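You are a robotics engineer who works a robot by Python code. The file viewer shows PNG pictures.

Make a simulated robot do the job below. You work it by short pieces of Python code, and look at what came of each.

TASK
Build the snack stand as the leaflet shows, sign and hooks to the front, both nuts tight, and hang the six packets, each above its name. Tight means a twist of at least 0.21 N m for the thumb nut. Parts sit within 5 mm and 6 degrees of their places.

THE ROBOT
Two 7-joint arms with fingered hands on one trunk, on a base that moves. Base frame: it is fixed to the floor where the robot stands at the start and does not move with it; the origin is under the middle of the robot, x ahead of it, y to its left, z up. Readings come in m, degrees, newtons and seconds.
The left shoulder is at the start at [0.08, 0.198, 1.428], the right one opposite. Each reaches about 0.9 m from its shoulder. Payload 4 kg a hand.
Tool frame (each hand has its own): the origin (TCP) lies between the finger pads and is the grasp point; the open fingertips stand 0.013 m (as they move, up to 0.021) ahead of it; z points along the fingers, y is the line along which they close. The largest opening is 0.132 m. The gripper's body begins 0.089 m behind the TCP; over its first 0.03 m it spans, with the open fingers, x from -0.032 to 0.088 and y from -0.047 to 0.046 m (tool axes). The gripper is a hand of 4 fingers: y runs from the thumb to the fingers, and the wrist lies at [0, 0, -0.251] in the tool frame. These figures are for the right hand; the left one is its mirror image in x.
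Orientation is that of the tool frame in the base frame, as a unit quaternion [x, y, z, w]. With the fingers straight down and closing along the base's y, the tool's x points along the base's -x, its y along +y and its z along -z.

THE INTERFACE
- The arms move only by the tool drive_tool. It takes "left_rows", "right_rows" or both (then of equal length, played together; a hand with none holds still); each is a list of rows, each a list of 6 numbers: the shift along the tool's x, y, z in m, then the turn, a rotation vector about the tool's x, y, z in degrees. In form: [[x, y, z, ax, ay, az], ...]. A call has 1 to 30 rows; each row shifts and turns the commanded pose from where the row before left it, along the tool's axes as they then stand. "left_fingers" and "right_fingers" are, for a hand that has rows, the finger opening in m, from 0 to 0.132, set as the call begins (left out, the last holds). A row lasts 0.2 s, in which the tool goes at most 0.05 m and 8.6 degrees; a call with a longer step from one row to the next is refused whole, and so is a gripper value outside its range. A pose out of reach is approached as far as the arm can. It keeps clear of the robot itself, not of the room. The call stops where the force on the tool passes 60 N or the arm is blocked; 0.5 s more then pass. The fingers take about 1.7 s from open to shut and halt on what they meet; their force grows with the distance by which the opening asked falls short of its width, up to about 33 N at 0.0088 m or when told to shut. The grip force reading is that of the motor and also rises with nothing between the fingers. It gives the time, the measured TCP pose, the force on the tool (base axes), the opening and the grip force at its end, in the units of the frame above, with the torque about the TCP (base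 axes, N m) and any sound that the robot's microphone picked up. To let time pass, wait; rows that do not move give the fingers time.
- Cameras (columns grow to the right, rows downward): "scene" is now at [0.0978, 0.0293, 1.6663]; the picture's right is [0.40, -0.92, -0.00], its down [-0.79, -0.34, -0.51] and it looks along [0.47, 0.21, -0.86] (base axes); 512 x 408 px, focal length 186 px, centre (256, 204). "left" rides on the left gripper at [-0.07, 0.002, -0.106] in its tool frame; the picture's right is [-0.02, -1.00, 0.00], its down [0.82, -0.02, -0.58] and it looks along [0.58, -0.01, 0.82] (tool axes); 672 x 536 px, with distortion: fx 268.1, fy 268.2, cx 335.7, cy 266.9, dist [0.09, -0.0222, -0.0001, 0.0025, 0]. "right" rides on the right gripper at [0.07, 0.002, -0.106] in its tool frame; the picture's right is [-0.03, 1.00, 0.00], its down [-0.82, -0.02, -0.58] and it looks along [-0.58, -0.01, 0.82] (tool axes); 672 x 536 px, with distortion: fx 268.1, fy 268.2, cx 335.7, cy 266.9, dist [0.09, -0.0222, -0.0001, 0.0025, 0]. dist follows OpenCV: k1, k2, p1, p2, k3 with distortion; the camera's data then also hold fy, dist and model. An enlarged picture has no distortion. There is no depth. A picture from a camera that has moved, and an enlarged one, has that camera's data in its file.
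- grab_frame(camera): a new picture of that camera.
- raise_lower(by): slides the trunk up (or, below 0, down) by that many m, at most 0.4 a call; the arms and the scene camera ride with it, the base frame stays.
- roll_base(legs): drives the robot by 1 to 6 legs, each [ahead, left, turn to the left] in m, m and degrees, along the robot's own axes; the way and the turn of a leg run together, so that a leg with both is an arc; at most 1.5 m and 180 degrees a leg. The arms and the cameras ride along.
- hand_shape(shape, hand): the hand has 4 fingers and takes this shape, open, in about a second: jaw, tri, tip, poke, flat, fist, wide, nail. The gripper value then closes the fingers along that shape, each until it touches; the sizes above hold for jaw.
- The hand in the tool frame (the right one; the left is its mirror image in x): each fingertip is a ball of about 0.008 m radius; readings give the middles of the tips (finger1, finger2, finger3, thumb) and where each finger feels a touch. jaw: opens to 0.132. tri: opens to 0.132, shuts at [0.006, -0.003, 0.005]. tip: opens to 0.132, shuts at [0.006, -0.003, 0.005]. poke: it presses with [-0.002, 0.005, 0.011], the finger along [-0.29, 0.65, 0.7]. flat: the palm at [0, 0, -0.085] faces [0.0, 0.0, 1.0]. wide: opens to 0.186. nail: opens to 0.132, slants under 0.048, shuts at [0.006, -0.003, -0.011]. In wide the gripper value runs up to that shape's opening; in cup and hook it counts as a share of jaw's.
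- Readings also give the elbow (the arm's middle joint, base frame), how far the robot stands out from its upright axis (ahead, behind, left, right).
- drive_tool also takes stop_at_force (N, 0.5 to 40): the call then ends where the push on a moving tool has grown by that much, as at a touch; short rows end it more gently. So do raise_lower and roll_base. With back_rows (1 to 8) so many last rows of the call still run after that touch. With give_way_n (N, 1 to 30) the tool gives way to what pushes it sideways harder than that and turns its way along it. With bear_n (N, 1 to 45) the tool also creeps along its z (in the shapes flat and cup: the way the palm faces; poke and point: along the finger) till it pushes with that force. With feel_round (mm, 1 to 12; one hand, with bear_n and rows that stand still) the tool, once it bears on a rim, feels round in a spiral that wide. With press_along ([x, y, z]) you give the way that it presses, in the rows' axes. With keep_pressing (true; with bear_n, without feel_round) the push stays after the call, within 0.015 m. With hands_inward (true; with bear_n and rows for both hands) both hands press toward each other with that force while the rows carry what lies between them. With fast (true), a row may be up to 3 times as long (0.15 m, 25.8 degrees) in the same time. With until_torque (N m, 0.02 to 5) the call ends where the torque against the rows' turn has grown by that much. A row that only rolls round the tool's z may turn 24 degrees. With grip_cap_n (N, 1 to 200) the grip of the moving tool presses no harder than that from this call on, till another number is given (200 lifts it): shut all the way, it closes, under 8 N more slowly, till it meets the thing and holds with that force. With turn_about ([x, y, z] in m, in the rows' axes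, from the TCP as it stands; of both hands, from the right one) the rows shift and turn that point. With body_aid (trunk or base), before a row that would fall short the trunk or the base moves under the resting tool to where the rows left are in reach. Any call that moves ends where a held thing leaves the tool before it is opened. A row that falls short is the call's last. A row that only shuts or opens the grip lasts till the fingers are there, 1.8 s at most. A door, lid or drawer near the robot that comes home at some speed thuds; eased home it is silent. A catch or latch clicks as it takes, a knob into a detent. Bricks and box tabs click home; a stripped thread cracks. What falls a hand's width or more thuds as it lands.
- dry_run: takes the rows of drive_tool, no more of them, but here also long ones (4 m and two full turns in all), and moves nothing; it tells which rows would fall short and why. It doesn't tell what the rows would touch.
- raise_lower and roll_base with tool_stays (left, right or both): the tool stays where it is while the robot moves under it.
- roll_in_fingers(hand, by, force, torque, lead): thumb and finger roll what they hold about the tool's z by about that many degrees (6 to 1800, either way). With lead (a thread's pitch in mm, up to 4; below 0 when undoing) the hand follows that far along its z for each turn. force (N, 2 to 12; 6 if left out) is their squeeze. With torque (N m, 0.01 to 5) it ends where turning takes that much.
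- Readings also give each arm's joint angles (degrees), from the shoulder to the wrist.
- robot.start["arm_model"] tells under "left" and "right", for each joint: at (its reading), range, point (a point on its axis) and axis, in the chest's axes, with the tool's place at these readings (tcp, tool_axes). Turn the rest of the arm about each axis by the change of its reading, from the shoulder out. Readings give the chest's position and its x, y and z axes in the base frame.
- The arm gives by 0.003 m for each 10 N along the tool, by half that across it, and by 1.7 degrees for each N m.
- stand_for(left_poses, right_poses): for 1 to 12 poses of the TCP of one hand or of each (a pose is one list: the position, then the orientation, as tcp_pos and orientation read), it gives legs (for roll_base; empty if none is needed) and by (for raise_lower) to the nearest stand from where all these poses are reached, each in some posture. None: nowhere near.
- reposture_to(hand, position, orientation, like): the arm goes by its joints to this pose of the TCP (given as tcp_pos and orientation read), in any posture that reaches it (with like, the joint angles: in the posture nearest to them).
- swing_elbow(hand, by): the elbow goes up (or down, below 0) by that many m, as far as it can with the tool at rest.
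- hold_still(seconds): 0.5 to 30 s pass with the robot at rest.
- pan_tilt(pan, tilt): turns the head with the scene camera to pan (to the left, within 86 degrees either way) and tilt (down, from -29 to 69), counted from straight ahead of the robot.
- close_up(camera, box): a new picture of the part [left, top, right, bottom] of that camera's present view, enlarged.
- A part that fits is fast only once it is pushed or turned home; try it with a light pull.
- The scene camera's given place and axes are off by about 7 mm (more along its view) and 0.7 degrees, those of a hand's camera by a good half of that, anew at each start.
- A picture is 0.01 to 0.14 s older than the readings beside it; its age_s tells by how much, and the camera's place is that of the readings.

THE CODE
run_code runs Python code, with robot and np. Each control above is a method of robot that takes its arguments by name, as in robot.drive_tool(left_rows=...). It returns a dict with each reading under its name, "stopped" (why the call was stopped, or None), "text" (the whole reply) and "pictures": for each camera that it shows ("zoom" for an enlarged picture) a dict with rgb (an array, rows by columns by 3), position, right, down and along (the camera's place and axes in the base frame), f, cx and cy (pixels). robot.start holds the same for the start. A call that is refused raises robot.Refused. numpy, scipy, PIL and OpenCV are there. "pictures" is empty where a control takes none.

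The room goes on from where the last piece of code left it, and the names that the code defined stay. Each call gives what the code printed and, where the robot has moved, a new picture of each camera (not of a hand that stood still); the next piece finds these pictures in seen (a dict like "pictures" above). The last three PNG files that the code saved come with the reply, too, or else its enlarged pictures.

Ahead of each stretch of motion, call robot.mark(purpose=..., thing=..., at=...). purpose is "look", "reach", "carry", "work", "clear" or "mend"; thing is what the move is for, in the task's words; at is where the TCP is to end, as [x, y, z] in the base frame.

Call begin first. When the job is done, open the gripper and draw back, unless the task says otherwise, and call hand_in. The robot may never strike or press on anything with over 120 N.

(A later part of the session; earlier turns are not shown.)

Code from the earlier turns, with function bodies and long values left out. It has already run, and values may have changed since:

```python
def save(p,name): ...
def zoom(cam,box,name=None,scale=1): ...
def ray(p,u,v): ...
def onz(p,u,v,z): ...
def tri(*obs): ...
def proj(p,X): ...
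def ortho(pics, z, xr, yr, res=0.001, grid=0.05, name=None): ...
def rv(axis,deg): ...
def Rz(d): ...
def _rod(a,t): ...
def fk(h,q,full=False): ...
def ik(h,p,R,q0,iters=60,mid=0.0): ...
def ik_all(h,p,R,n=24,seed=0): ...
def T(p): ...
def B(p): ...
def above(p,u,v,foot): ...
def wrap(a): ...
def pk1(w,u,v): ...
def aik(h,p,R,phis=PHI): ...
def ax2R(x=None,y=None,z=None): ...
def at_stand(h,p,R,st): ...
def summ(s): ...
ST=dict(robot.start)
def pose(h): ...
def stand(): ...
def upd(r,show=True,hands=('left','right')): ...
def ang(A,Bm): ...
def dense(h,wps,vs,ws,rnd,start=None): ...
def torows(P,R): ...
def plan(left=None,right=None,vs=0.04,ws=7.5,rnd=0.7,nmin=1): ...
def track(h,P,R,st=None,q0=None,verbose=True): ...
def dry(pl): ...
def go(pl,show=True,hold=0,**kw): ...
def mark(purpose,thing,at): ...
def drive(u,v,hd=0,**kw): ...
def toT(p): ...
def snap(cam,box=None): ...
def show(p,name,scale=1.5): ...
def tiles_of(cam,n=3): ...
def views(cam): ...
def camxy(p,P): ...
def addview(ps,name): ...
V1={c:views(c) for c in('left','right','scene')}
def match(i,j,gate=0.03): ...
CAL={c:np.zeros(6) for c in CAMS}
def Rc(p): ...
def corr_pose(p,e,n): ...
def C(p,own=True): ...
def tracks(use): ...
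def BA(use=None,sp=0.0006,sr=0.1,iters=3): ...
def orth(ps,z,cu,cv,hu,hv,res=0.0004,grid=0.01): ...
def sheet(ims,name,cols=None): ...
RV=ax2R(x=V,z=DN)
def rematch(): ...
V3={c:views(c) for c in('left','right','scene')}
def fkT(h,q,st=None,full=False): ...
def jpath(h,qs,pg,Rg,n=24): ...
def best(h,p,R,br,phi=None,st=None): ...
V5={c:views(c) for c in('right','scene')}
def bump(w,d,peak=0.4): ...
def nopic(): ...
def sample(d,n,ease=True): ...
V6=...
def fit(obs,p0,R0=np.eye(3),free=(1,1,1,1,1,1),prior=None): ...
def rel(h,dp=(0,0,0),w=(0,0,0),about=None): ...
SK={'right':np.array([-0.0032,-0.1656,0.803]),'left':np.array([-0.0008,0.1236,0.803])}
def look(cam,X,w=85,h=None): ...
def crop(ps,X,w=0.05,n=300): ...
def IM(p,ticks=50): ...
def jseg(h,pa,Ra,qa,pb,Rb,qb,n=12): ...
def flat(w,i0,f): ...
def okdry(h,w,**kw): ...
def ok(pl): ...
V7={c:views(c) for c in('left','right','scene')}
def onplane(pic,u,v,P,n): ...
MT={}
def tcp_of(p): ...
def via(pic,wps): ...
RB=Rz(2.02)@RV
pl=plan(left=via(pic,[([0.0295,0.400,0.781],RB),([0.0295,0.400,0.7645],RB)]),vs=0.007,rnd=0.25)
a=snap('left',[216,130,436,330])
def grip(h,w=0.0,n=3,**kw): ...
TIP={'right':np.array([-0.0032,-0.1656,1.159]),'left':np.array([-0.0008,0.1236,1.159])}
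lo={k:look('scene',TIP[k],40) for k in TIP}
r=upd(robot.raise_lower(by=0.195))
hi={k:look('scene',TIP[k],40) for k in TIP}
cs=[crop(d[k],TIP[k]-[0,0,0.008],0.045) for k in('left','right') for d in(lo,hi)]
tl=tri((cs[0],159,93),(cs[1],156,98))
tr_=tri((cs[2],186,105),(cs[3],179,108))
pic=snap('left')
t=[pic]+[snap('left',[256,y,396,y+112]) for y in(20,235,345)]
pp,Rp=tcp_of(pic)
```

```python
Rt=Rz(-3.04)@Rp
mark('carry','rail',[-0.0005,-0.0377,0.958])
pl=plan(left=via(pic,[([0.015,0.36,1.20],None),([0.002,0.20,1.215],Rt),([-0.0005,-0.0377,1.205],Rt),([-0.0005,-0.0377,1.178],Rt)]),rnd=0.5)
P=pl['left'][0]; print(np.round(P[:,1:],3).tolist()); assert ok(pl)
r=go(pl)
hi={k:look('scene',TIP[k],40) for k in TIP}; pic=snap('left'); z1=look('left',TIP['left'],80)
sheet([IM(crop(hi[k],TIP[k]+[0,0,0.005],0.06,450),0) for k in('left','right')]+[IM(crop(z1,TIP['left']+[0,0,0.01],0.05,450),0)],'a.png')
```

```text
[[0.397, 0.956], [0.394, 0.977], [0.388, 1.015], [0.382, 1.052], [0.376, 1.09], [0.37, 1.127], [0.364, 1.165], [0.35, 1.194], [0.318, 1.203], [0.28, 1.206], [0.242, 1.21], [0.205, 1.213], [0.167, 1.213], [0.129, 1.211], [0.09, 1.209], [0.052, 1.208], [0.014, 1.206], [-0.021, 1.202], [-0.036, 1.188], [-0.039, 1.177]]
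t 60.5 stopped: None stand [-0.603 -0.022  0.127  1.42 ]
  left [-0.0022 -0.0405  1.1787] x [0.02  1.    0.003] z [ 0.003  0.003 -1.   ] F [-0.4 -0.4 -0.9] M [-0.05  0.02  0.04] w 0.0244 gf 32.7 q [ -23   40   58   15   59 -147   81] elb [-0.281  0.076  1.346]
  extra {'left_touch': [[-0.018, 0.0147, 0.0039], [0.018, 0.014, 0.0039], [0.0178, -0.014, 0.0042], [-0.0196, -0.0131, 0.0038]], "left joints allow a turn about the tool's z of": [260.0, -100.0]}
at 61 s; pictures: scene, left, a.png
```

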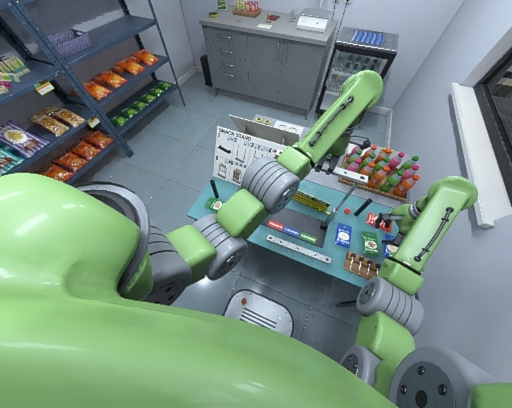

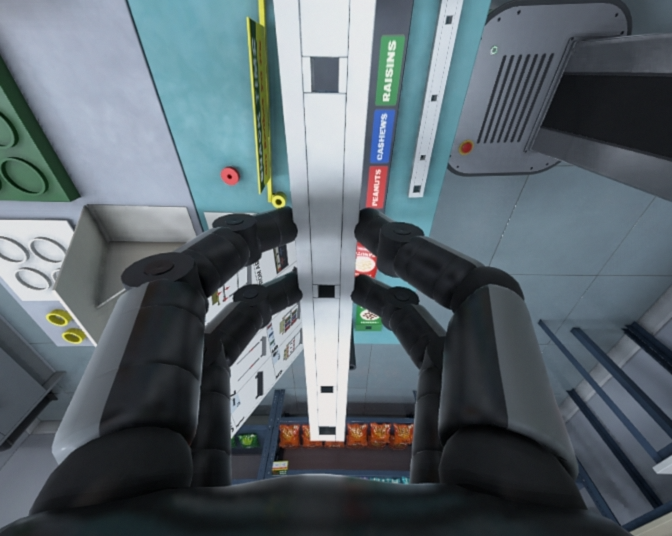

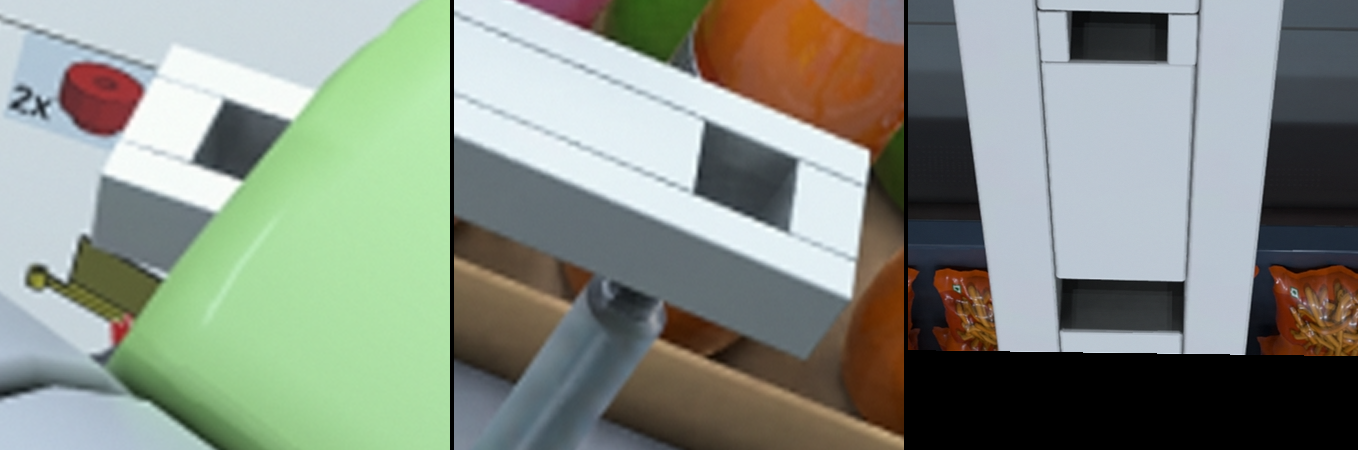

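```python
cl=crop(hi['left'],TIP['left']+[0,0,0.005],0.06,450); cr=crop(hi['right'],TIP['right']+[0,0,0.005],0.06,450); ch=crop(z1,TIP['left']+[0,0,0.01],0.05,450)
a=0.0069;W=0.01385;E=0.1615;H=0.145
obs=[(cl,223,99,[a,H+a,0]),(cl,192,163,[-a,H+a,0]),(cl,173,45,[W,E,0]),(cl,104,173,[-W,E,0]),
(cr,251,121,[a,-H+a,0]),(cr,345,158,[a,-H-a,0]),(cr,336,231,[-a,-H-a,0]),(cr,240,193,[-a,-H+a,0]),(cr,416,153,[W,-E,0]),(cr,398,297,[-W,-E,0])]
obh=[(ch,150,278,[a,H-a,0]),(ch,278,280,[-a,H-a,0]),(ch,152,330,[a,H+a,0]),(ch,275,333,[-a,H+a,0])]
pp,Rp=tcp_of(pic); print('tcp',pp,Rp[:,0])
for z in(1.177,1.179):
    p,R=fit(obs,[0,-0.02,z],free=(1,1,0,0,0,1)); print(z,p+R@[0,H,0],p-R@[0,H,0])
p,R=fit(obs+obh,[0,-0.02,1.178],free=(1,1,1,1,0,1)); print(p+R@[0,H,0],p-R@[0,H,0])
print('post R at the cone foot',onz(cr,170,308,1.1435))
```

```text
tcp [-0.0022 -0.0397  1.1795] [0.0202 0.9998 0.0029]
  fit [-0.0008 -0.0241  1.177 ] rot [ 0.    0.   -0.93] res mm [0.95 0.52 1.02 0.66 0.34 0.35 0.64 0.42 0.81 0.88]
1.177 [0.0016 0.1209 1.177 ] [-0.0031 -0.1691  1.177 ]
  fit [-0.0027 -0.0238  1.179 ] rot [ 0.    0.   -0.93] res mm [0.3  0.32 0.36 0.24 0.29 0.17 0.3  0.08 0.52 0.42]
1.179 [-0.0003  0.1211  1.179 ] [-0.005  -0.1688  1.179 ]
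  fit [-0.0028 -0.0237  1.1795] rot [ 0.01  0.   -1.05] res mm [0.59 0.53 0.66 0.44 0.33 0.19 0.29 0.04 0.51 0.42 0.41 0.53 0.46 0.6 ]
[-0.0001  0.1213  1.1795] [-0.0054 -0.1687  1.1794]
post R at the cone foot [-0.0015 -0.1666  1.1435]
at 61 s; pictures: none, as the robot has not moved
```

```python
mark('work','rail',[-0.0005,-0.0377,0.958])
c=[-0.0028,-0.0238,1.179]
pl=plan(left=[rel('left',[0.0026,0.0027,0],[0,0,0.35],c),rel('left',[0.0026,0.0027,-0.045],[0,0,0.35],c)],vs=0.005,rnd=0)
r=go(pl,stop_at_force=4)
hi={k:look('scene',TIP[k],50) for k in TIP}
sheet([IM(crop(hi[k],TIP[k]-[0,0,0.02],0.08,400),0) for k in('left','right')],'a.png')
```

```text
t 63.3 stopped: None stand [-0.603 -0.023  0.127  1.42 ]
  left [ 0.    -0.035  1.134] x [0.009 1.    0.003] z [ 0.     0.003 -1.   ] F [-0.2  0.4 -0.8] M [-0.    0.03  0.01] w 0.0243 gf 33.0 q [ -22   36   54   20   55 -141   76] elb [-0.282  0.076  1.319]
  extra {'left_touch': [[-0.0182, 0.015, 0.0041], [0.0176, 0.0146, 0.0034], [0.0179, -0.014, 0.0047], [-0.0177, -0.0134, 0.0049]], "left joints allow a turn about the tool's z of": [260.0, -100.0]}
at 63 s; pictures: scene, left, a.png
```

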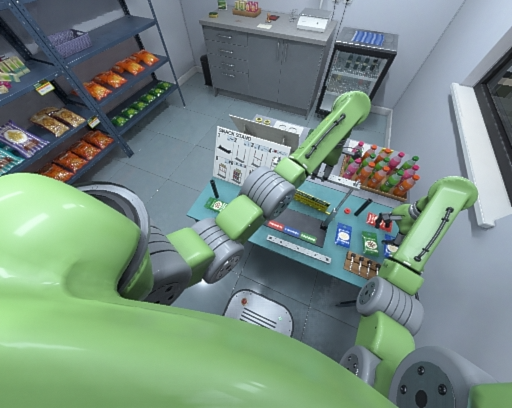

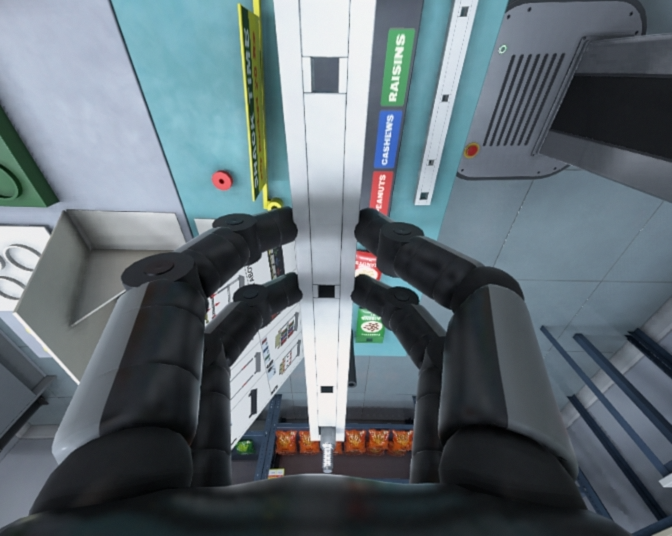

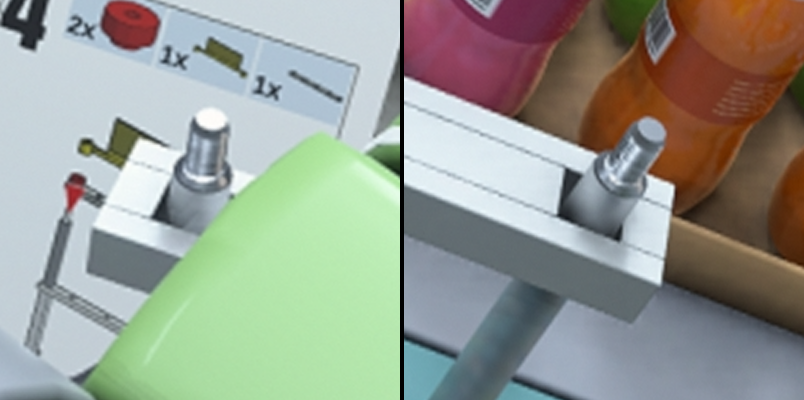

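```python
pl=plan(left=[rel('left',[-0.0008,-0.0002,-0.16])],vs=0.018); assert ok(pl)
r=go(pl)
r=go(plan(left=[rel('left',[0,0,-0.022])],vs=0.004),stop_at_force=4)
SH={k:SK[k]+[0,0,0.15] for k in SK}
hi={k:look('scene',SH[k],50) for k in TIP}; z1=look('left',SH['left'],80)
sheet([IM(crop(hi[k],SH[k],0.08,400),0) for k in('left','right')]+[IM(crop(z1,SH['left']+[0,0,0.01],0.05,400),0)],'a.png')
```

```text
t 65.9 stopped: None stand [-0.603 -0.023  0.132  1.42 ]
  left [-0.0018 -0.0369  0.9758] x [0.013 1.    0.006] z [ 0.001  0.006 -1.   ] F [-0.5  0.9 -1.5] M [ 0.01  0.05 -0.01] w 0.0243 gf 32.9 q [ -22   32   34   28   38 -115   60] elb [-0.29   0.08   1.242]
  extra {'left_touch': [[-0.0182, 0.0145, 0.004], [0.0178, 0.0153, 0.0037], [0.0174, -0.0133, 0.0035], [-0.0172, -0.013, 0.0044]], "left joints allow a turn about the tool's z of": [230.0, -120.0]}
t 67.7 stopped: stopped in row 6 (left hand): the force on the tool changed by as much as was asked; the commanded pose now lies on the row's line, as far along as the tool got stand [-0.603 -0.023  0.127  1.42 ]
  left [-0.0017 -0.0365  0.9596] x [0.009 1.    0.004] z [-0.001  0.004 -1.   ] F [-0.4 -1.1  1.7] M [-0.05 -0.04 -0.05] w 0.0243 gf 33.2 q [ -22   33   31   28   36 -112   58] elb [-0.287  0.08   1.24 ]
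  extra {'left_touch': [[-0.018, 0.0153, 0.0036], [0.0184, 0.014, 0.0037], [0.0173, -0.0144, 0.0038], [-0.0184, -0.0132, 0.004]], "left joints allow a turn about the tool's z of": [230.0, -120.0], 'stopped in row 6 (left hand)': "the force on the tool changed by as much as was asked; the commanded pose now lies on the row's line, as far along as the tool got"}
at 68 s; pictures: scene, left, a.png
```

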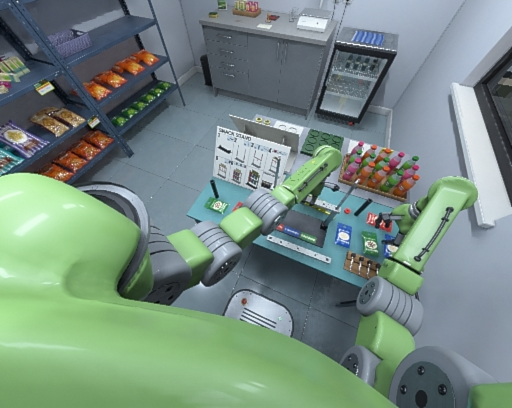

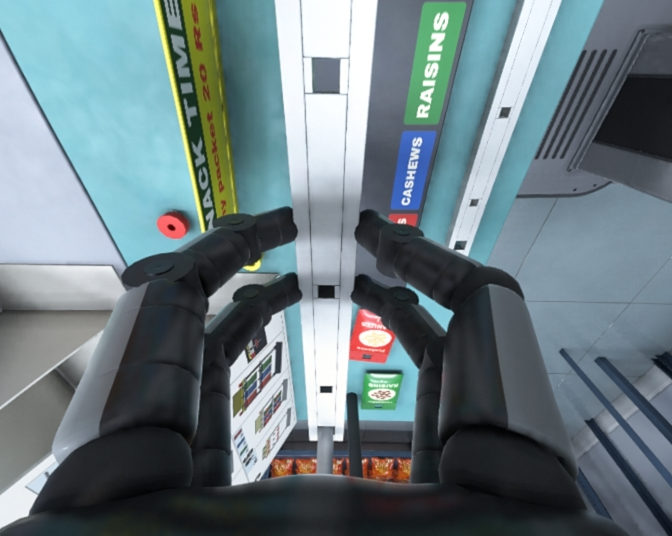

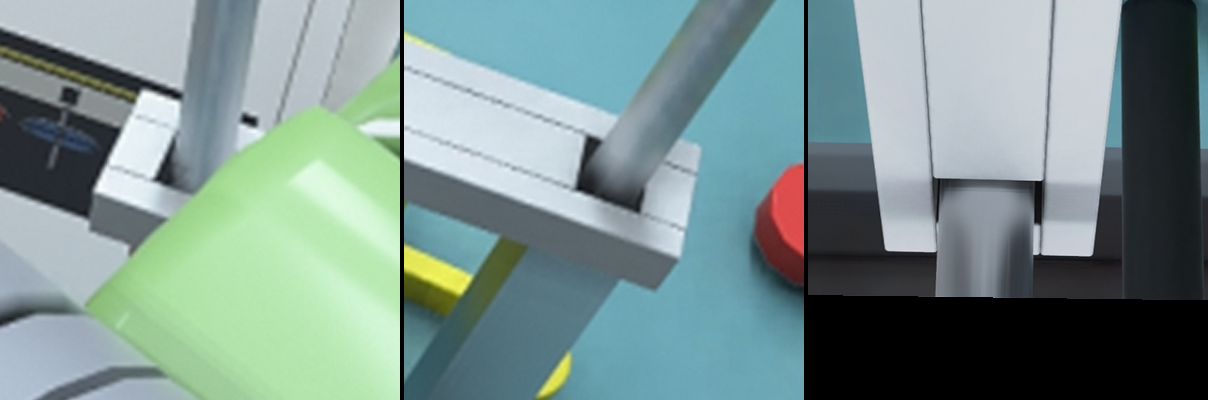

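```python
TL=np.array([-0.044,0.449,0.900]); TR=np.array([0.1516,-0.3213,0.900])
for yaw in(-30,0,30,60,90):
    R=Rz(yaw)@RV; print(yaw,[summ(at_stand('left',p,R,stand())) for p in([-0.044,0.449,0.882],[0.0014,0.1243,1.31],[0.0014,0.1243,1.09])])
wL=[rel('left',[0,0,0.04]),([-0.12,-0.01,1.01],RV),([-0.135,0.14,1.01],RV),([-0.10,0.30,0.99],RV),([-0.044,0.449,0.95],RV)]
pl=plan(left=wL,rnd=0.5); r=dry(pl); print(np.round(pl['left'][0],3).tolist()); nopic()
```

```text
-30 [' +[-24..-12]m15 -[-24..-12]m27', ' no', ' +[4..20]m23 -[4..20]m23']
0 [' +[-24..-12]m15 -[-24..-12]m27', ' no', ' +[4..20]m23 -[4..20]m23']
30 [' +[-24..-12]m15 -[-24..-12]m27', ' no', ' +[4..20]m15 -[4..20]m23']
60 [' -[-24..-12]m27', ' no', ' +[4..12]m8 -[4..20]m23']
90 [' +[-24..-12]m15 -[-24..-12]m27', ' no', ' +[4..20]m23 -[4..20]m22']
left ok, least margin 18 at 8 end q [  30   30   31   32   37 -113    8] phi [0, 4, 8, 12, 12, 12, 12, 12, 12, 12, 12, 12, 12, 8, 4, 0, -4, -4]
18 rows; dry: every row is in reach
left fingertips at the last pose, as now bent (base frame): [[0.471, 0.803, 0.945], [0.464, 0.838, 0.945], [0.428, 0.831, 0.945], [0.435, 0.796, 0.945]]
[[-0.002, -0.037, 0.96], [-0.004, -0.036, 0.979], [-0.023, -0.032, 1.0], [-0.058, -0.024, 1.005], [-0.095, -0.015, 1.008], [-0.119, 0.006, 1.01], [-0.125, 0.042, 1.01], [-0.129, 0.08, 1.01], [-0.132, 0.119, 1.01], [-0.131, 0.156, 1.008], [-0.123, 0.194, 1.003], [-0.115, 0.231, 0.999], [-0.107, 0.269, 0.994], [-0.097, 0.305, 0.988], [-0.085, 0.341, 0.979], [-0.072, 0.376, 0.97], [-0.058, 0.411, 0.96], [-0.049, 0.437, 0.953], [-0.044, 0.449, 0.95]]
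at 68 s; pictures: scene, z.png
```

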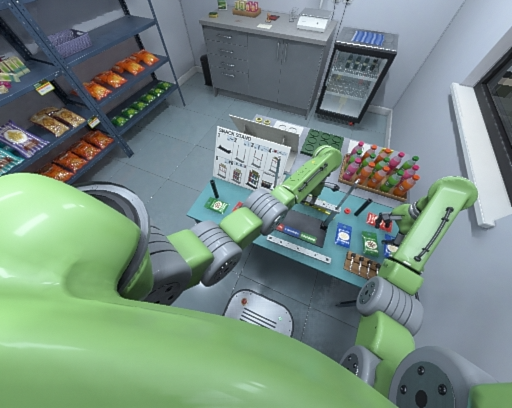

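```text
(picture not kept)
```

```python
def tilt(h,t,yaw=0):
    c,s=np.cos(np.radians(t)),np.sin(np.radians(t)); sg=1 if h=='right' else -1
    return Rz(yaw)@ax2R(x=[sg*c,0,sg*s],z=[s,0,-c])
for yaw in(0,15):
    R=tilt('left',32,yaw); print(yaw,[summ(at_stand('left',p,R,stand())) for p in([-0.044,0.449,0.882],[0.0014,0.1243,1.31],[0.0014,0.1243,1.2],[0.0014,0.1243,1.09])])
RtL=tilt('left',32,10)
wL=[rel('left',[0,0,0.04]),([-0.13,-0.01,1.01],Rz(15)@RV),([-0.14,0.14,1.01],tilt('left',10,-45)),([-0.11,0.30,0.99],tilt('left',22,-15)),([-0.052,0.447,0.94],RtL)]
pl=plan(left=wL,rnd=0.5); r=dry(pl); assert ok(pl)
mark('clear','rail',[-0.002,-0.037,1.0])
r=upd(robot.hand_shape(shape='tip',hand='left'),hands=('left',)); print(ST['left_fingertips'])
mark('reach','tube',[-0.044,0.449,0.885])
r=go(plan(left=wL,rnd=0.5),left_fingers=0.045); print(ST['left_fingertips'])
pic=snap('left'); z1=look('left',TL,110); show(z1,'a.png',1)
```

```text
0 [' -[-24..-4]m50', ' +[44..52]m11 -[44..52]m11', ' +[32..52]m27 -[32..52]m27', ' +[12..36]m32 -[12..36]m38']
15 [' -[-24..-4]m50', ' +[44..48]m10 -[44..48]m6', ' +[28..48]m27 -[28..48]m15', ' +[12..36]m40 -[12..36]m22']
left ok, least margin 20 at 6 end q [ 36  -2  35  67  39 -85  88] phi [0, 4, 8, 12, 12, 16, 16, 16, 16, 16, 16, 16, 16, 16, 16, 12, 8, 4, 4]
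19 rows; dry: every row is in reach
left fingertips at the last pose, as now bent (base frame): [[0.451, 0.837, 0.945], [0.423, 0.827, 0.926], [0.436, 0.792, 0.926], [0.464, 0.803, 0.945]]
t 68.5 stopped: None stand [-0.603 -0.023  0.132  1.42 ]
  left [-0.002  -0.0362  0.9591] x [0.012 1.    0.006] z [ 0.001  0.006 -1.   ] F [-0.  -0.1 -0.6] M [ 0.03 -0.01  0.01] w 0.1229 gf 0.0 q [ -22   33   31   27   36 -112   58] elb [-0.287  0.08   1.24 ]
[[-0.0179, 0.071, 0.0067], [0.0182, 0.0706, 0.0076], [0.0182, -0.0679, 0.0077], [-0.0192, -0.0704, 0.007]]
t 73.4 stopped: None stand [-0.604 -0.021  0.127  1.417]
  left [-0.0512  0.4481  0.9386] x [-0.837 -0.147 -0.527] z [ 0.52   0.086 -0.85 ] F [ 0.6 -0.7  0.1] M [0.   0.01 0.03] w 0.0445 gf 0.1 q [ 36 -10  57  48  37 -78  84] elb [-0.436  0.246  1.161]
  extra {"left joints allow a turn about the tool's z of": [260.0, -90.0]}
[[-0.0179, 0.0293, 0.0056], [0.0183, 0.0298, 0.0051], [0.018, -0.0302, 0.0041], [-0.0182, -0.0314, 0.0047]]
at 73 s; pictures: scene, left, a.png
```

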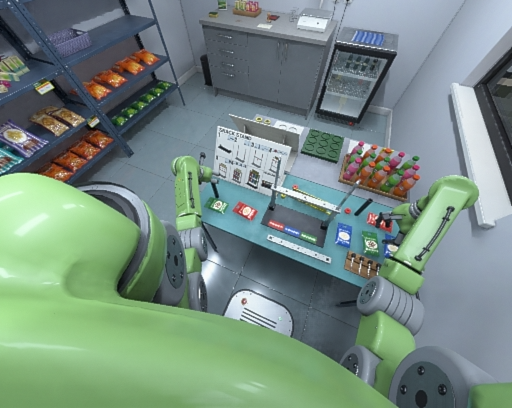

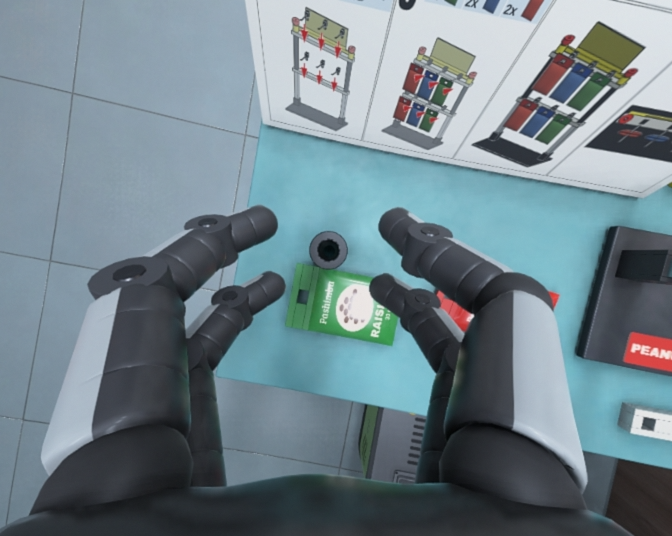

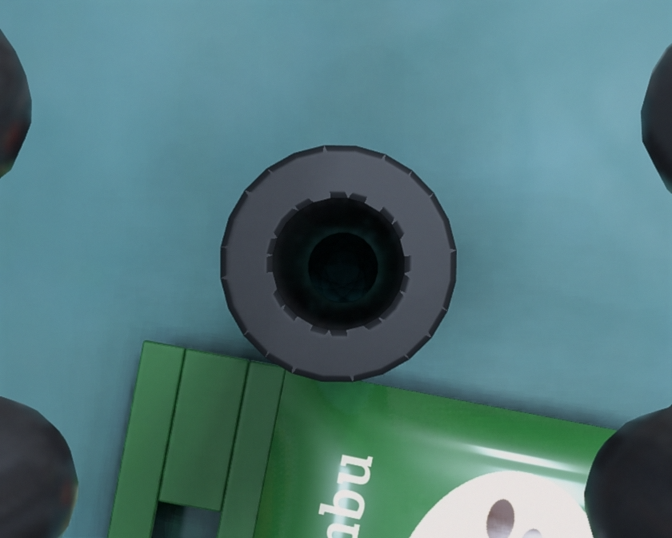

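```python
camT={h:MT[h][0]+MT[h][1]@CAL[h][:3] for h in MT}; print(camT)
PP={'left':np.array([-0.018,0,0.005]),'right':np.array([0.018,0,0.005])}
for h in MT: d=camT[h]-PP[h]; print(h,np.degrees(np.arctan2(abs(d[0]),-d[2])))
tb=onz(C(z1),338.5,264,0.900); print(tb,np.linalg.norm(onz(C(z1),221,264,0.9)-onz(C(z1),456,264,0.9)))
RtL=tilt('left',26.5,10)
for p in([-0.044,0.449,0.86],[0.0014,0.1243,1.29],[0.0014,0.1243,1.275],[0.0014,0.1243,1.07]):
    print([summ(at_stand('left',np.array(p)-R@PP['left'],R,stand())) for R in(RtL,tilt('left',26.5,-6))])
nopic()
```

```text
{'left': array([-0.0731, -0.0027, -0.1051]), 'right': array([ 0.0712,  0.0009, -0.108 ])}
left 26.565036026966208
right 25.195983515812387
[-0.0438  0.449   0.9   ] 0.02361332212862214
[' -[-24..-4]m52', ' -[-24..-8]m42']
[' +[44..44]m8 -[44..44]m1', ' +[44..44]m5 -[44..44]m5']
[' +[40..44]m9 -[40..44]m2', ' +[40..44]m9 -[40..44]m9']
[' +[12..32]m36 -[12..32]m26', ' +[12..32]m29 -[12..32]m40']
at 73 s; pictures: z.png
```

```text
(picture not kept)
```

```python
RtL=tilt('left',26.5,5)
def pinchpose(h,X,R): return (np.array(X)-R@PP[h],R)
pl=plan(left=via(z1,[pinchpose('left',[tb[0],tb[1],0.905],RtL),pinchpose('left',[tb[0],tb[1],0.855],RtL)]),vs=0.018,rnd=0.4); assert ok(pl)
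r=go(pl,left_fingers=0.038)
a=snap('left',[236,130,436,290])
r=grip('left',n=4,grip_cap_n=20); print(ST['left_fingertips'])
b=snap('left',[236,130,436,290]); sheet([IM(a,0),IM(b,0)],'a.png')
```

```text
t 75.1 stopped: None stand [-0.604 -0.021  0.127  1.417]
  left [-0.0618  0.4465  0.8531] x [-0.89  -0.077 -0.449] z [ 0.446  0.049 -0.893] F [-0.6  0.   0.6] M [-0.    0.04 -0.02] w 0.0378 gf 0.1 q [ 36  -2  45  40  35 -71  74] elb [-0.416  0.256  1.151]
  extra {"left joints allow a turn about the tool's z of": [250.0, -100.0]}
t 77.0 stopped: None stand [-0.604 -0.021  0.127  1.417]
  left [-0.062   0.4463  0.853 ] x [-0.891 -0.079 -0.447] z [ 0.445  0.05  -0.894] F [ 0.4 -0.5  0.3] M [0.02 0.02 0.  ] w 0.0137 gf 20.3 q [ 36  -1  44  41  35 -71  74] elb [-0.416  0.259  1.154]
  extra {'left_mean force': [-0.08, -0.21, 0.03], 'left_touch': [[-0.0192, 0.0124, 0.0055], None, None, [-0.017, -0.0125, 0.0041]], 'right_mean force': [-0.11, -0.08, 0.12], "left joints allow a turn about the tool's z of": [250.0, -100.0]}
[[-0.0183, 0.0176, 0.004], [0.0176, 0.0061, 0.0038], [0.0178, -0.0049, 0.0053], [-0.0179, -0.0168, 0.0036]]
at 77 s; pictures: scene, left, a.png
```

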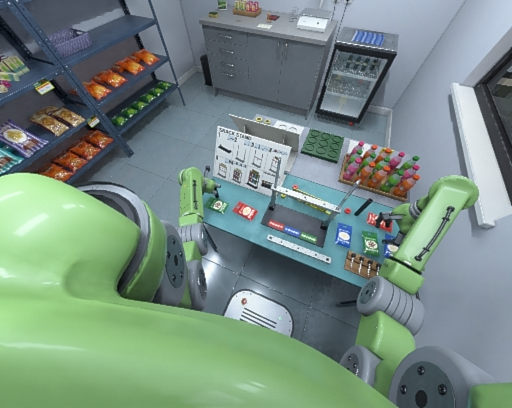

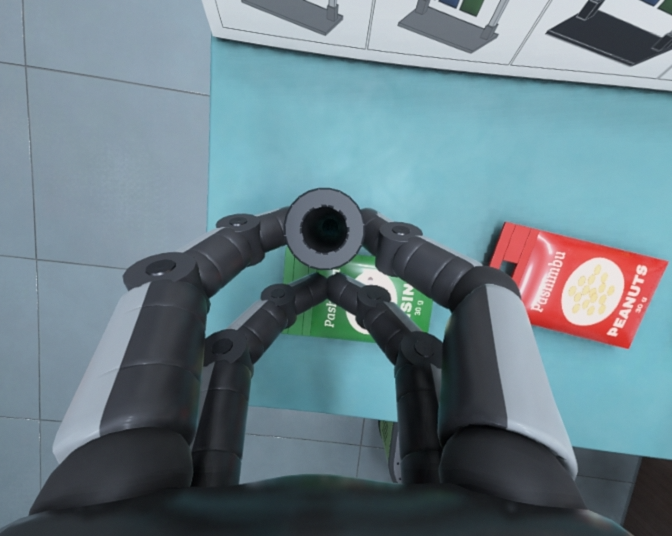

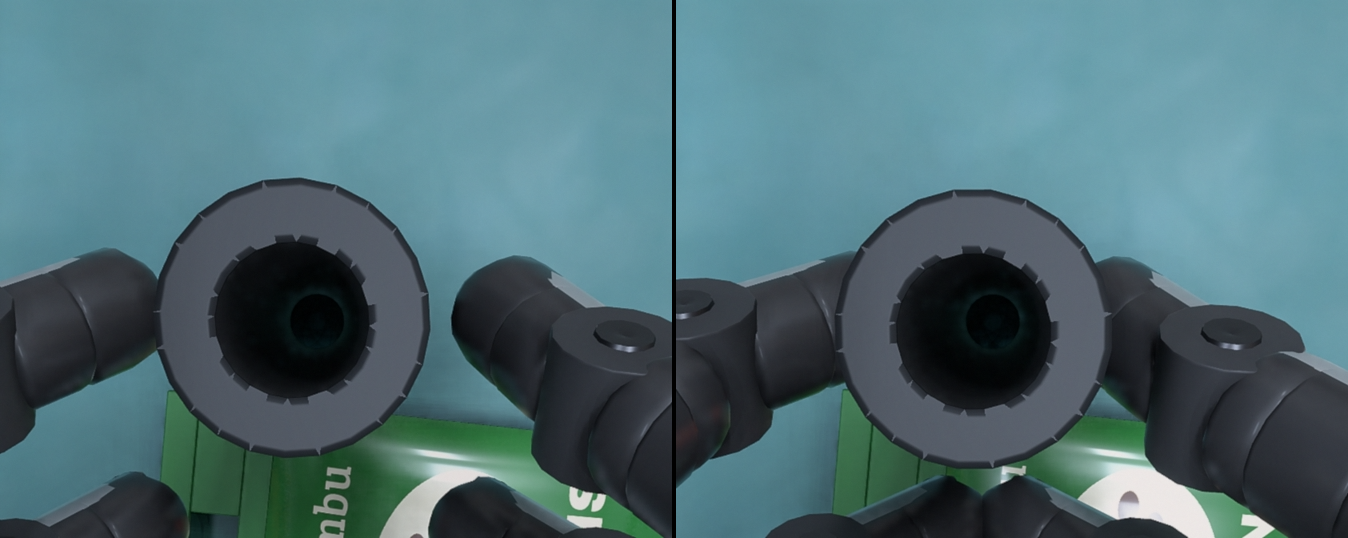

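```python
TIP={'left':np.array([0.0014,0.1243,1.160]),'right':np.array([-0.0019,-0.1662,1.160])}
R2=tilt('left',26.5,-6)
w=[pinchpose('left',[-0.044,0.449,0.90],RtL),pinchpose('left',[-0.02,0.33,1.15],RtL),pinchpose('left',[0.0,0.21,1.283],R2),pinchpose('left',[0.0014,0.1243,1.275],R2)]
pl=plan(left=w,rnd=0.5); r=dry(pl); print(np.round(pl['left'][0],3).tolist()); assert ok(pl)
mark('carry','tube',pinchpose('left',[0.0014,0.1243,1.063],R2)[0]); r=go(pl)
z1=snap('left',[270,183,380,271]); s1=look('scene',TIP['left']+[0,0,0.04],70)
sheet([IM(z1,0),IM(s1,0)],'a.png')
```

```text
left ok, least margin 8 at 14 end q [  -6    3   85   52   64 -152  153] phi [-8, 0, 8, 12, 16, 20, 24, 28, 32, 36, 40, 44, 44, 44, 44, 44]
16 rows; dry: every row is in reach
left fingertips at the last pose, as now bent (base frame): [[0.547, 0.524, 1.277], [0.515, 0.511, 1.261], [0.517, 0.5, 1.26], [0.549, 0.49, 1.278]]
[[-0.062, 0.446, 0.853], [-0.062, 0.446, 0.875], [-0.06, 0.439, 0.913], [-0.057, 0.422, 0.949], [-0.054, 0.405, 0.985], [-0.05, 0.388, 1.021], [-0.047, 0.371, 1.057], [-0.043, 0.354, 1.093], [-0.04, 0.336, 1.128], [-0.036, 0.315, 1.161], [-0.031, 0.289, 1.191], [-0.027, 0.263, 1.221], [-0.023, 0.237, 1.251], [-0.019, 0.207, 1.273], [-0.018, 0.17, 1.275], [-0.017, 0.14, 1.273], [-0.017, 0.126, 1.271]]
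t 81.4 stopped: None stand [-0.605 -0.02   0.127  1.418]
  left [-0.0191  0.1304  1.2739] x [-0.887  0.096 -0.451] z [ 0.448 -0.056 -0.892] F [-0.2 -0.1 -0.1] M [0.02 0.02 0.02] w 0.0132 gf 9.1 q [  -5    1   89   50   62 -150  151] elb [-0.361  0.164  1.287]
  extra {'left_touch': [[-0.0183, 0.0119, 0.0048], None, None, [-0.0164, -0.0114, 0.0035]], "left joints allow a turn about the tool's z of": [330.0, -20.0]}
at 81 s; pictures: scene, left, a.png
```

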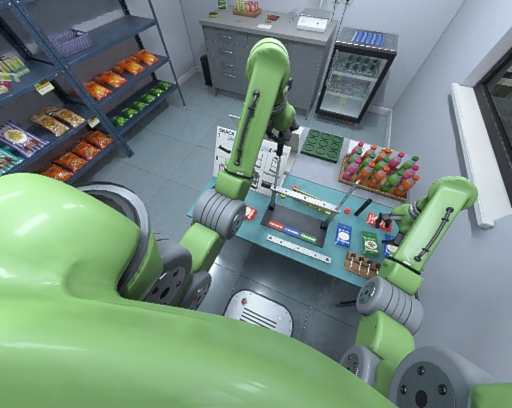

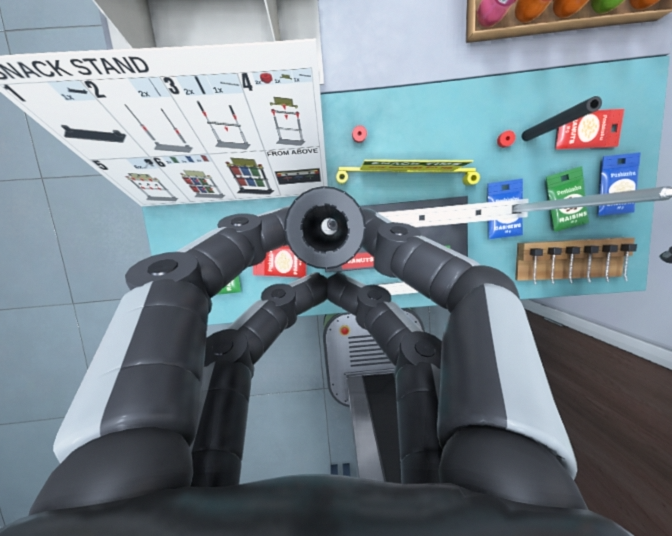

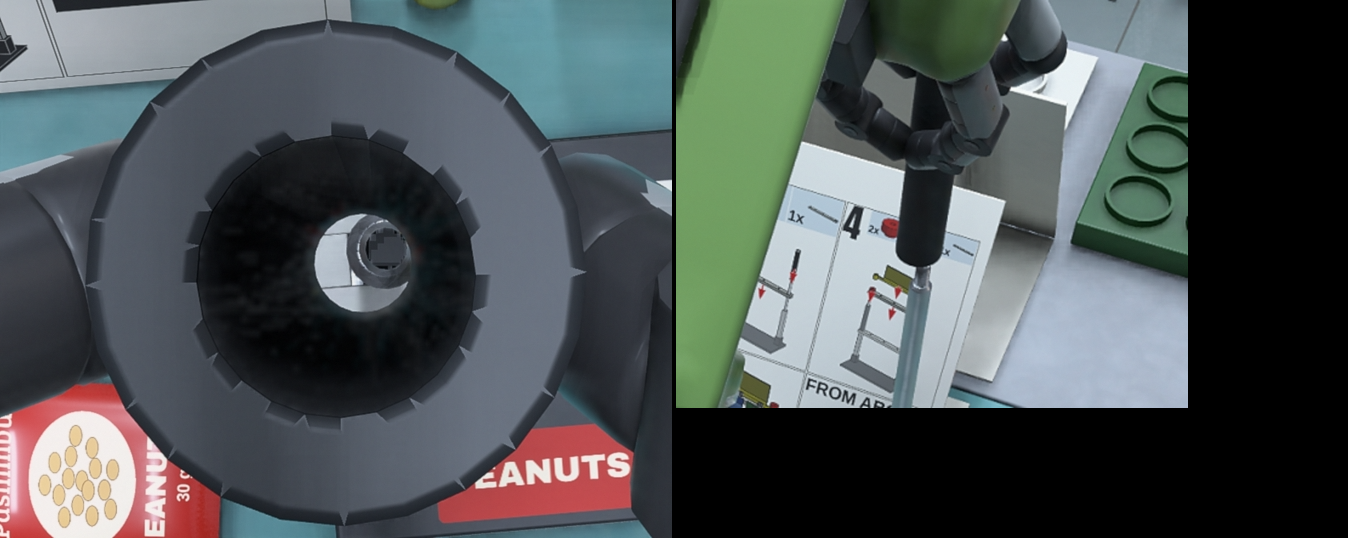

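```python
def tube_fix(z,top,bot,stud,h):
    c=C(z); pp,Rp=tcp_of(z); zp=(pp+Rp@PP[h])[2]
    a=onz(c,*top,zp+0.045); b=onz(c,*bot,zp-0.104); s=onz(c,*stud,1.160); ax=(a-b)/np.linalg.norm(a-b)
    w=np.degrees(np.cross(ax,[0,0,1])); print('top',a,'bottom',b,'stud',s,'turn',w)
    return np.r_[(s-b)[:2],0],w,b-pp
d,w,b=tube_fix(z1,(336,273),(363,263),(386,248),'left')
ab=pose('left')[0]+b
mark('work','tube',pinchpose('left',[0.0014,0.1243,1.063],R2)[0])
pl=plan(left=[rel('left',d+[0,0,-0.003],w,ab),rel('left',d+[0,0,-0.045],w,ab)],vs=0.005,rnd=0); assert ok(pl)
r=go(pl,stop_at_force=3)
z1=snap('left',[270,183,380,271]); s1=look('scene',TIP['left']+[0,0,0.02],70)
sheet([IM(z1,0),IM(s1,0)],'a.png')
```

```text
top [-0.0017  0.1291  1.323 ] bottom [-0.0011  0.1288  1.174 ] stud [0.0007 0.1253 1.16  ] turn [ 0.1159  0.2135 -0.    ]
t 84.1 stopped: None stand [-0.605 -0.02   0.127  1.418]
  left [-0.0179  0.1261  1.2272] x [-0.887  0.096 -0.451] z [ 0.448 -0.056 -0.892] F [ 0.2  0.1 -0.5] M [-0.01 -0.02  0.04] w 0.0132 gf 9.1 q [  -6   -3   83   58   56 -142  145] elb [-0.367  0.162  1.254]
  extra {'left_touch': [[-0.0187, 0.0118, 0.0046], None, None, [-0.0179, -0.0118, 0.0036]], "left joints allow a turn about the tool's z of": [330.0, -30.0]}
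at 84 s; pictures: scene, left, a.png
```

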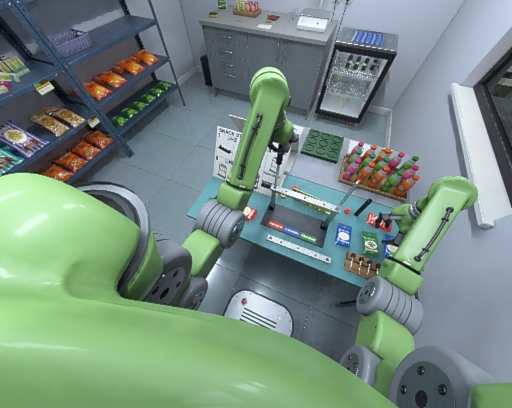

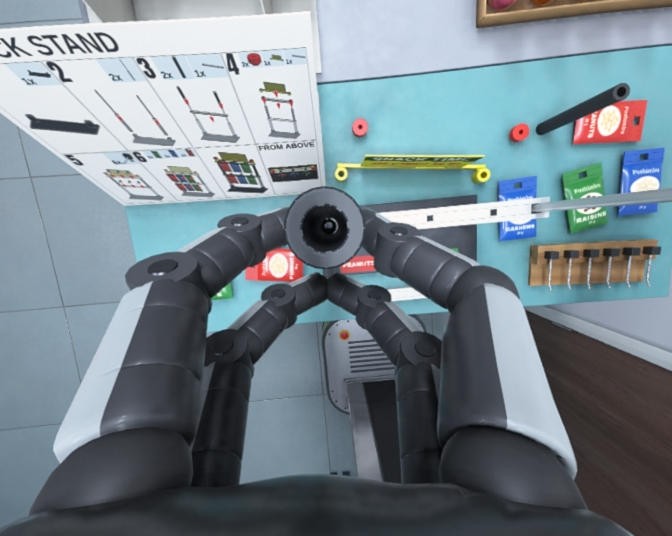

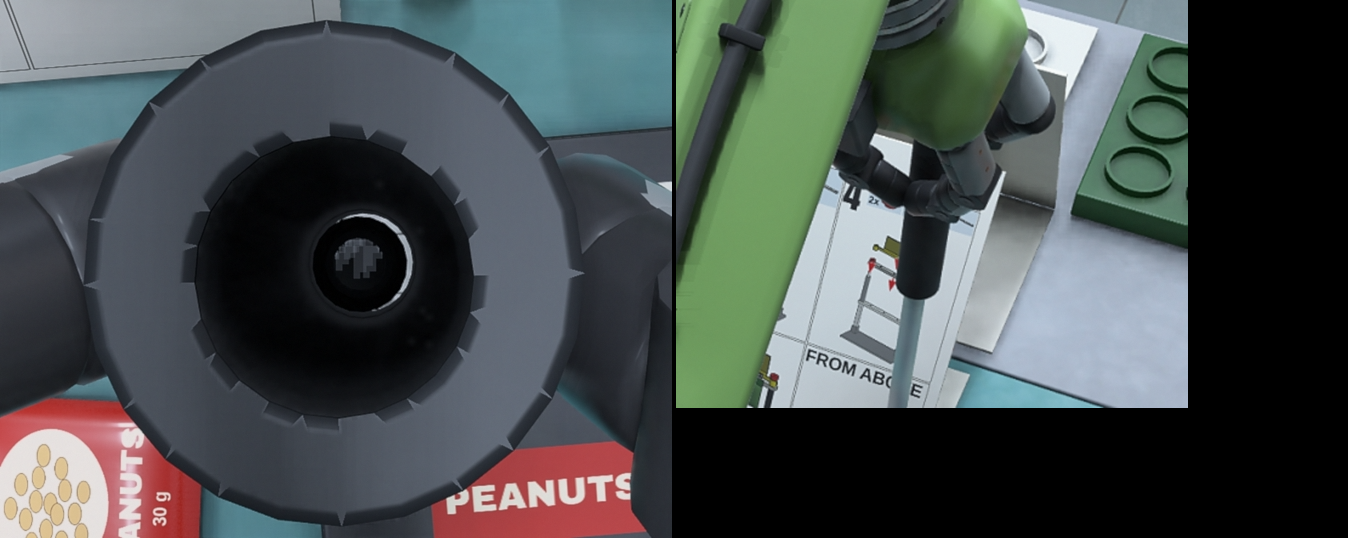

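```python
pl=plan(left=[rel('left',[-0.0005,-0.0003,-0.148])],vs=0.018); assert ok(pl)
r=go(pl)
r=go(plan(left=[rel('left',[0,0,-0.026])],vs=0.004),stop_at_force=3)
s1=look('scene',TIP['left']+[0,0,-0.1],100); show(s1,'a.png',1.3)
sheet([orth(v,0.766,c[0],c[1],0.025,0.025,0.00015) for c,vs in(((0.175,0.05),(V3['scene'],V5['scene'],V1['scene'],V6['left'])),((0.143,-0.268),(V3['scene'],V7['scene'],V1['right'],V5['right']))) for v in vs],'c.png',4)
```

```text
t 86.6 stopped: None stand [-0.605 -0.02   0.127  1.418]
  left [-0.019   0.1267  1.0802] x [-0.89   0.093 -0.446] z [ 0.443 -0.051 -0.895] F [-0.7 -0.3  0. ] M [-0.    0.04 -0.01] w 0.0125 gf 9.1 q [  -6  -13   64   70   39 -116  128] elb [-0.408  0.168  1.178]
  extra {'left_touch': [[-0.0192, 0.0116, 0.0044], None, None, [-0.019, -0.0109, 0.0043]], "left joints allow a turn about the tool's z of": [310.0, -50.0]}
t 88.6 stopped: stopped in row 7 (left hand): the force on the tool changed by as much as was asked; the commanded pose now lies on the row's line, as far along as the tool got stand [-0.605 -0.02   0.127  1.418]
  left [-0.0185  0.1251  1.0626] x [-0.889  0.092 -0.448] z [ 0.445 -0.053 -0.894] F [0.2 0.2 1.9] M [-0.05 -0.06  0.01] w 0.0125 gf 12.0 q [  -6  -13   62   70   38 -113  127] elb [-0.414  0.166  1.173]
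  extra {'left_touch': [[-0.019, 0.011, 0.0046], None, None, [-0.0177, -0.0104, 0.0036]], "left joints allow a turn about the tool's z of": [310.0, -50.0], 'stopped in row 7 (left hand)': "the force on the tool changed by as much as was asked; the commanded pose now lies on the row's line, as far along as the tool got"}
at 89 s; pictures: scene, left, a.png, c.png
```

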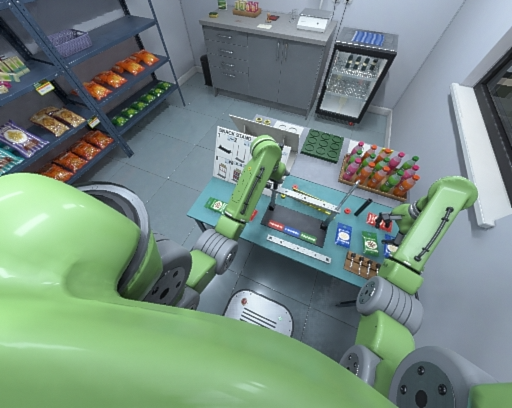

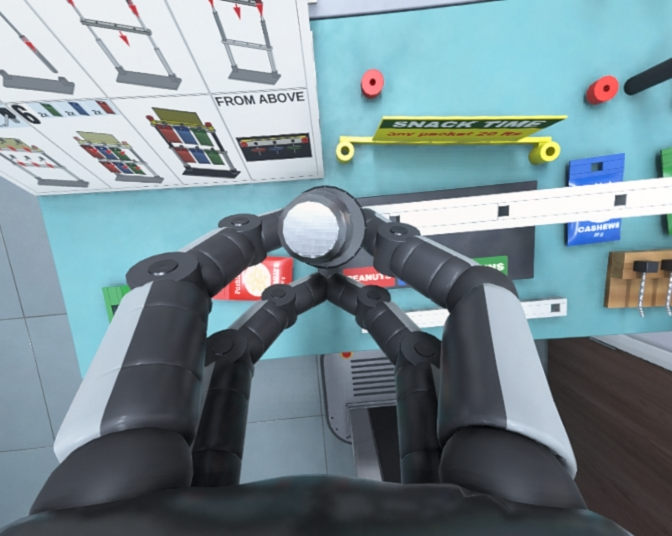

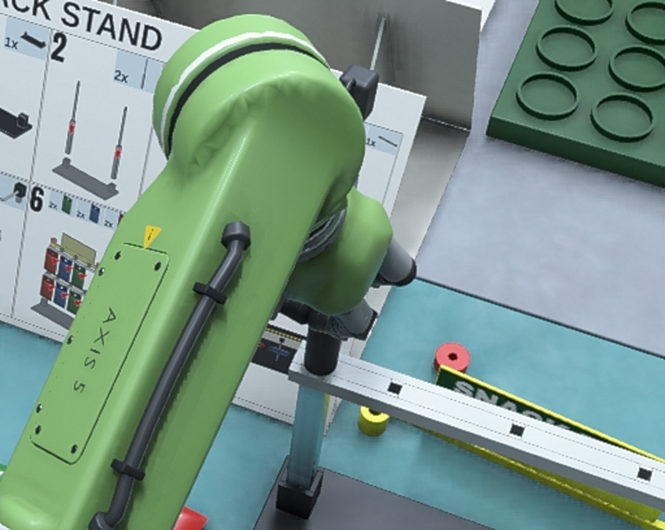

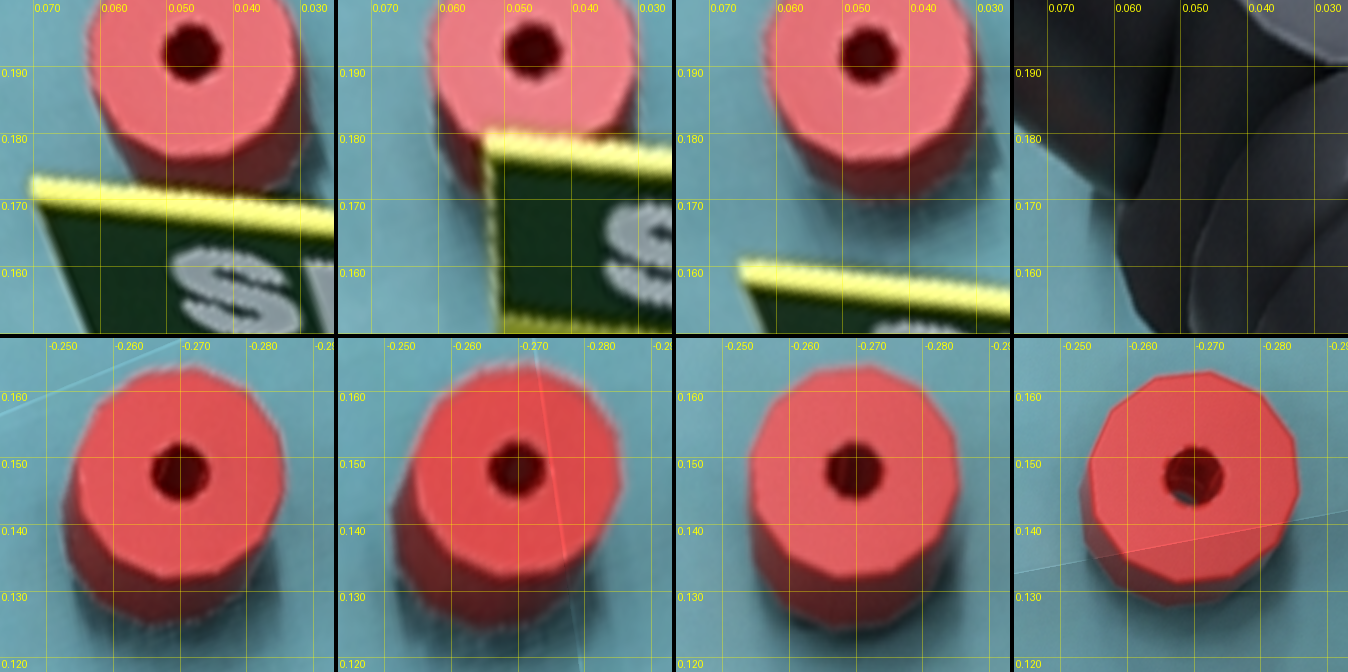

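```python
Vx={c:views(c) for c in('left','scene')}; addview(Vx['left'],'left9')
sheet([orth(v,0.779,0.095,-0.05,0.04,0.17,0.0003) for v in (V3['scene'],V1['right'],Vx['left'])],'a.png',1)
sheet([orth(v,0.835,0.11,-0.05,0.03,0.17,0.0003) for v in (V3['scene'],V5['scene'],Vx['left'],V6['left'])],'b.png',1)
```

```text
at 89 s; pictures: a.png, b.png
```

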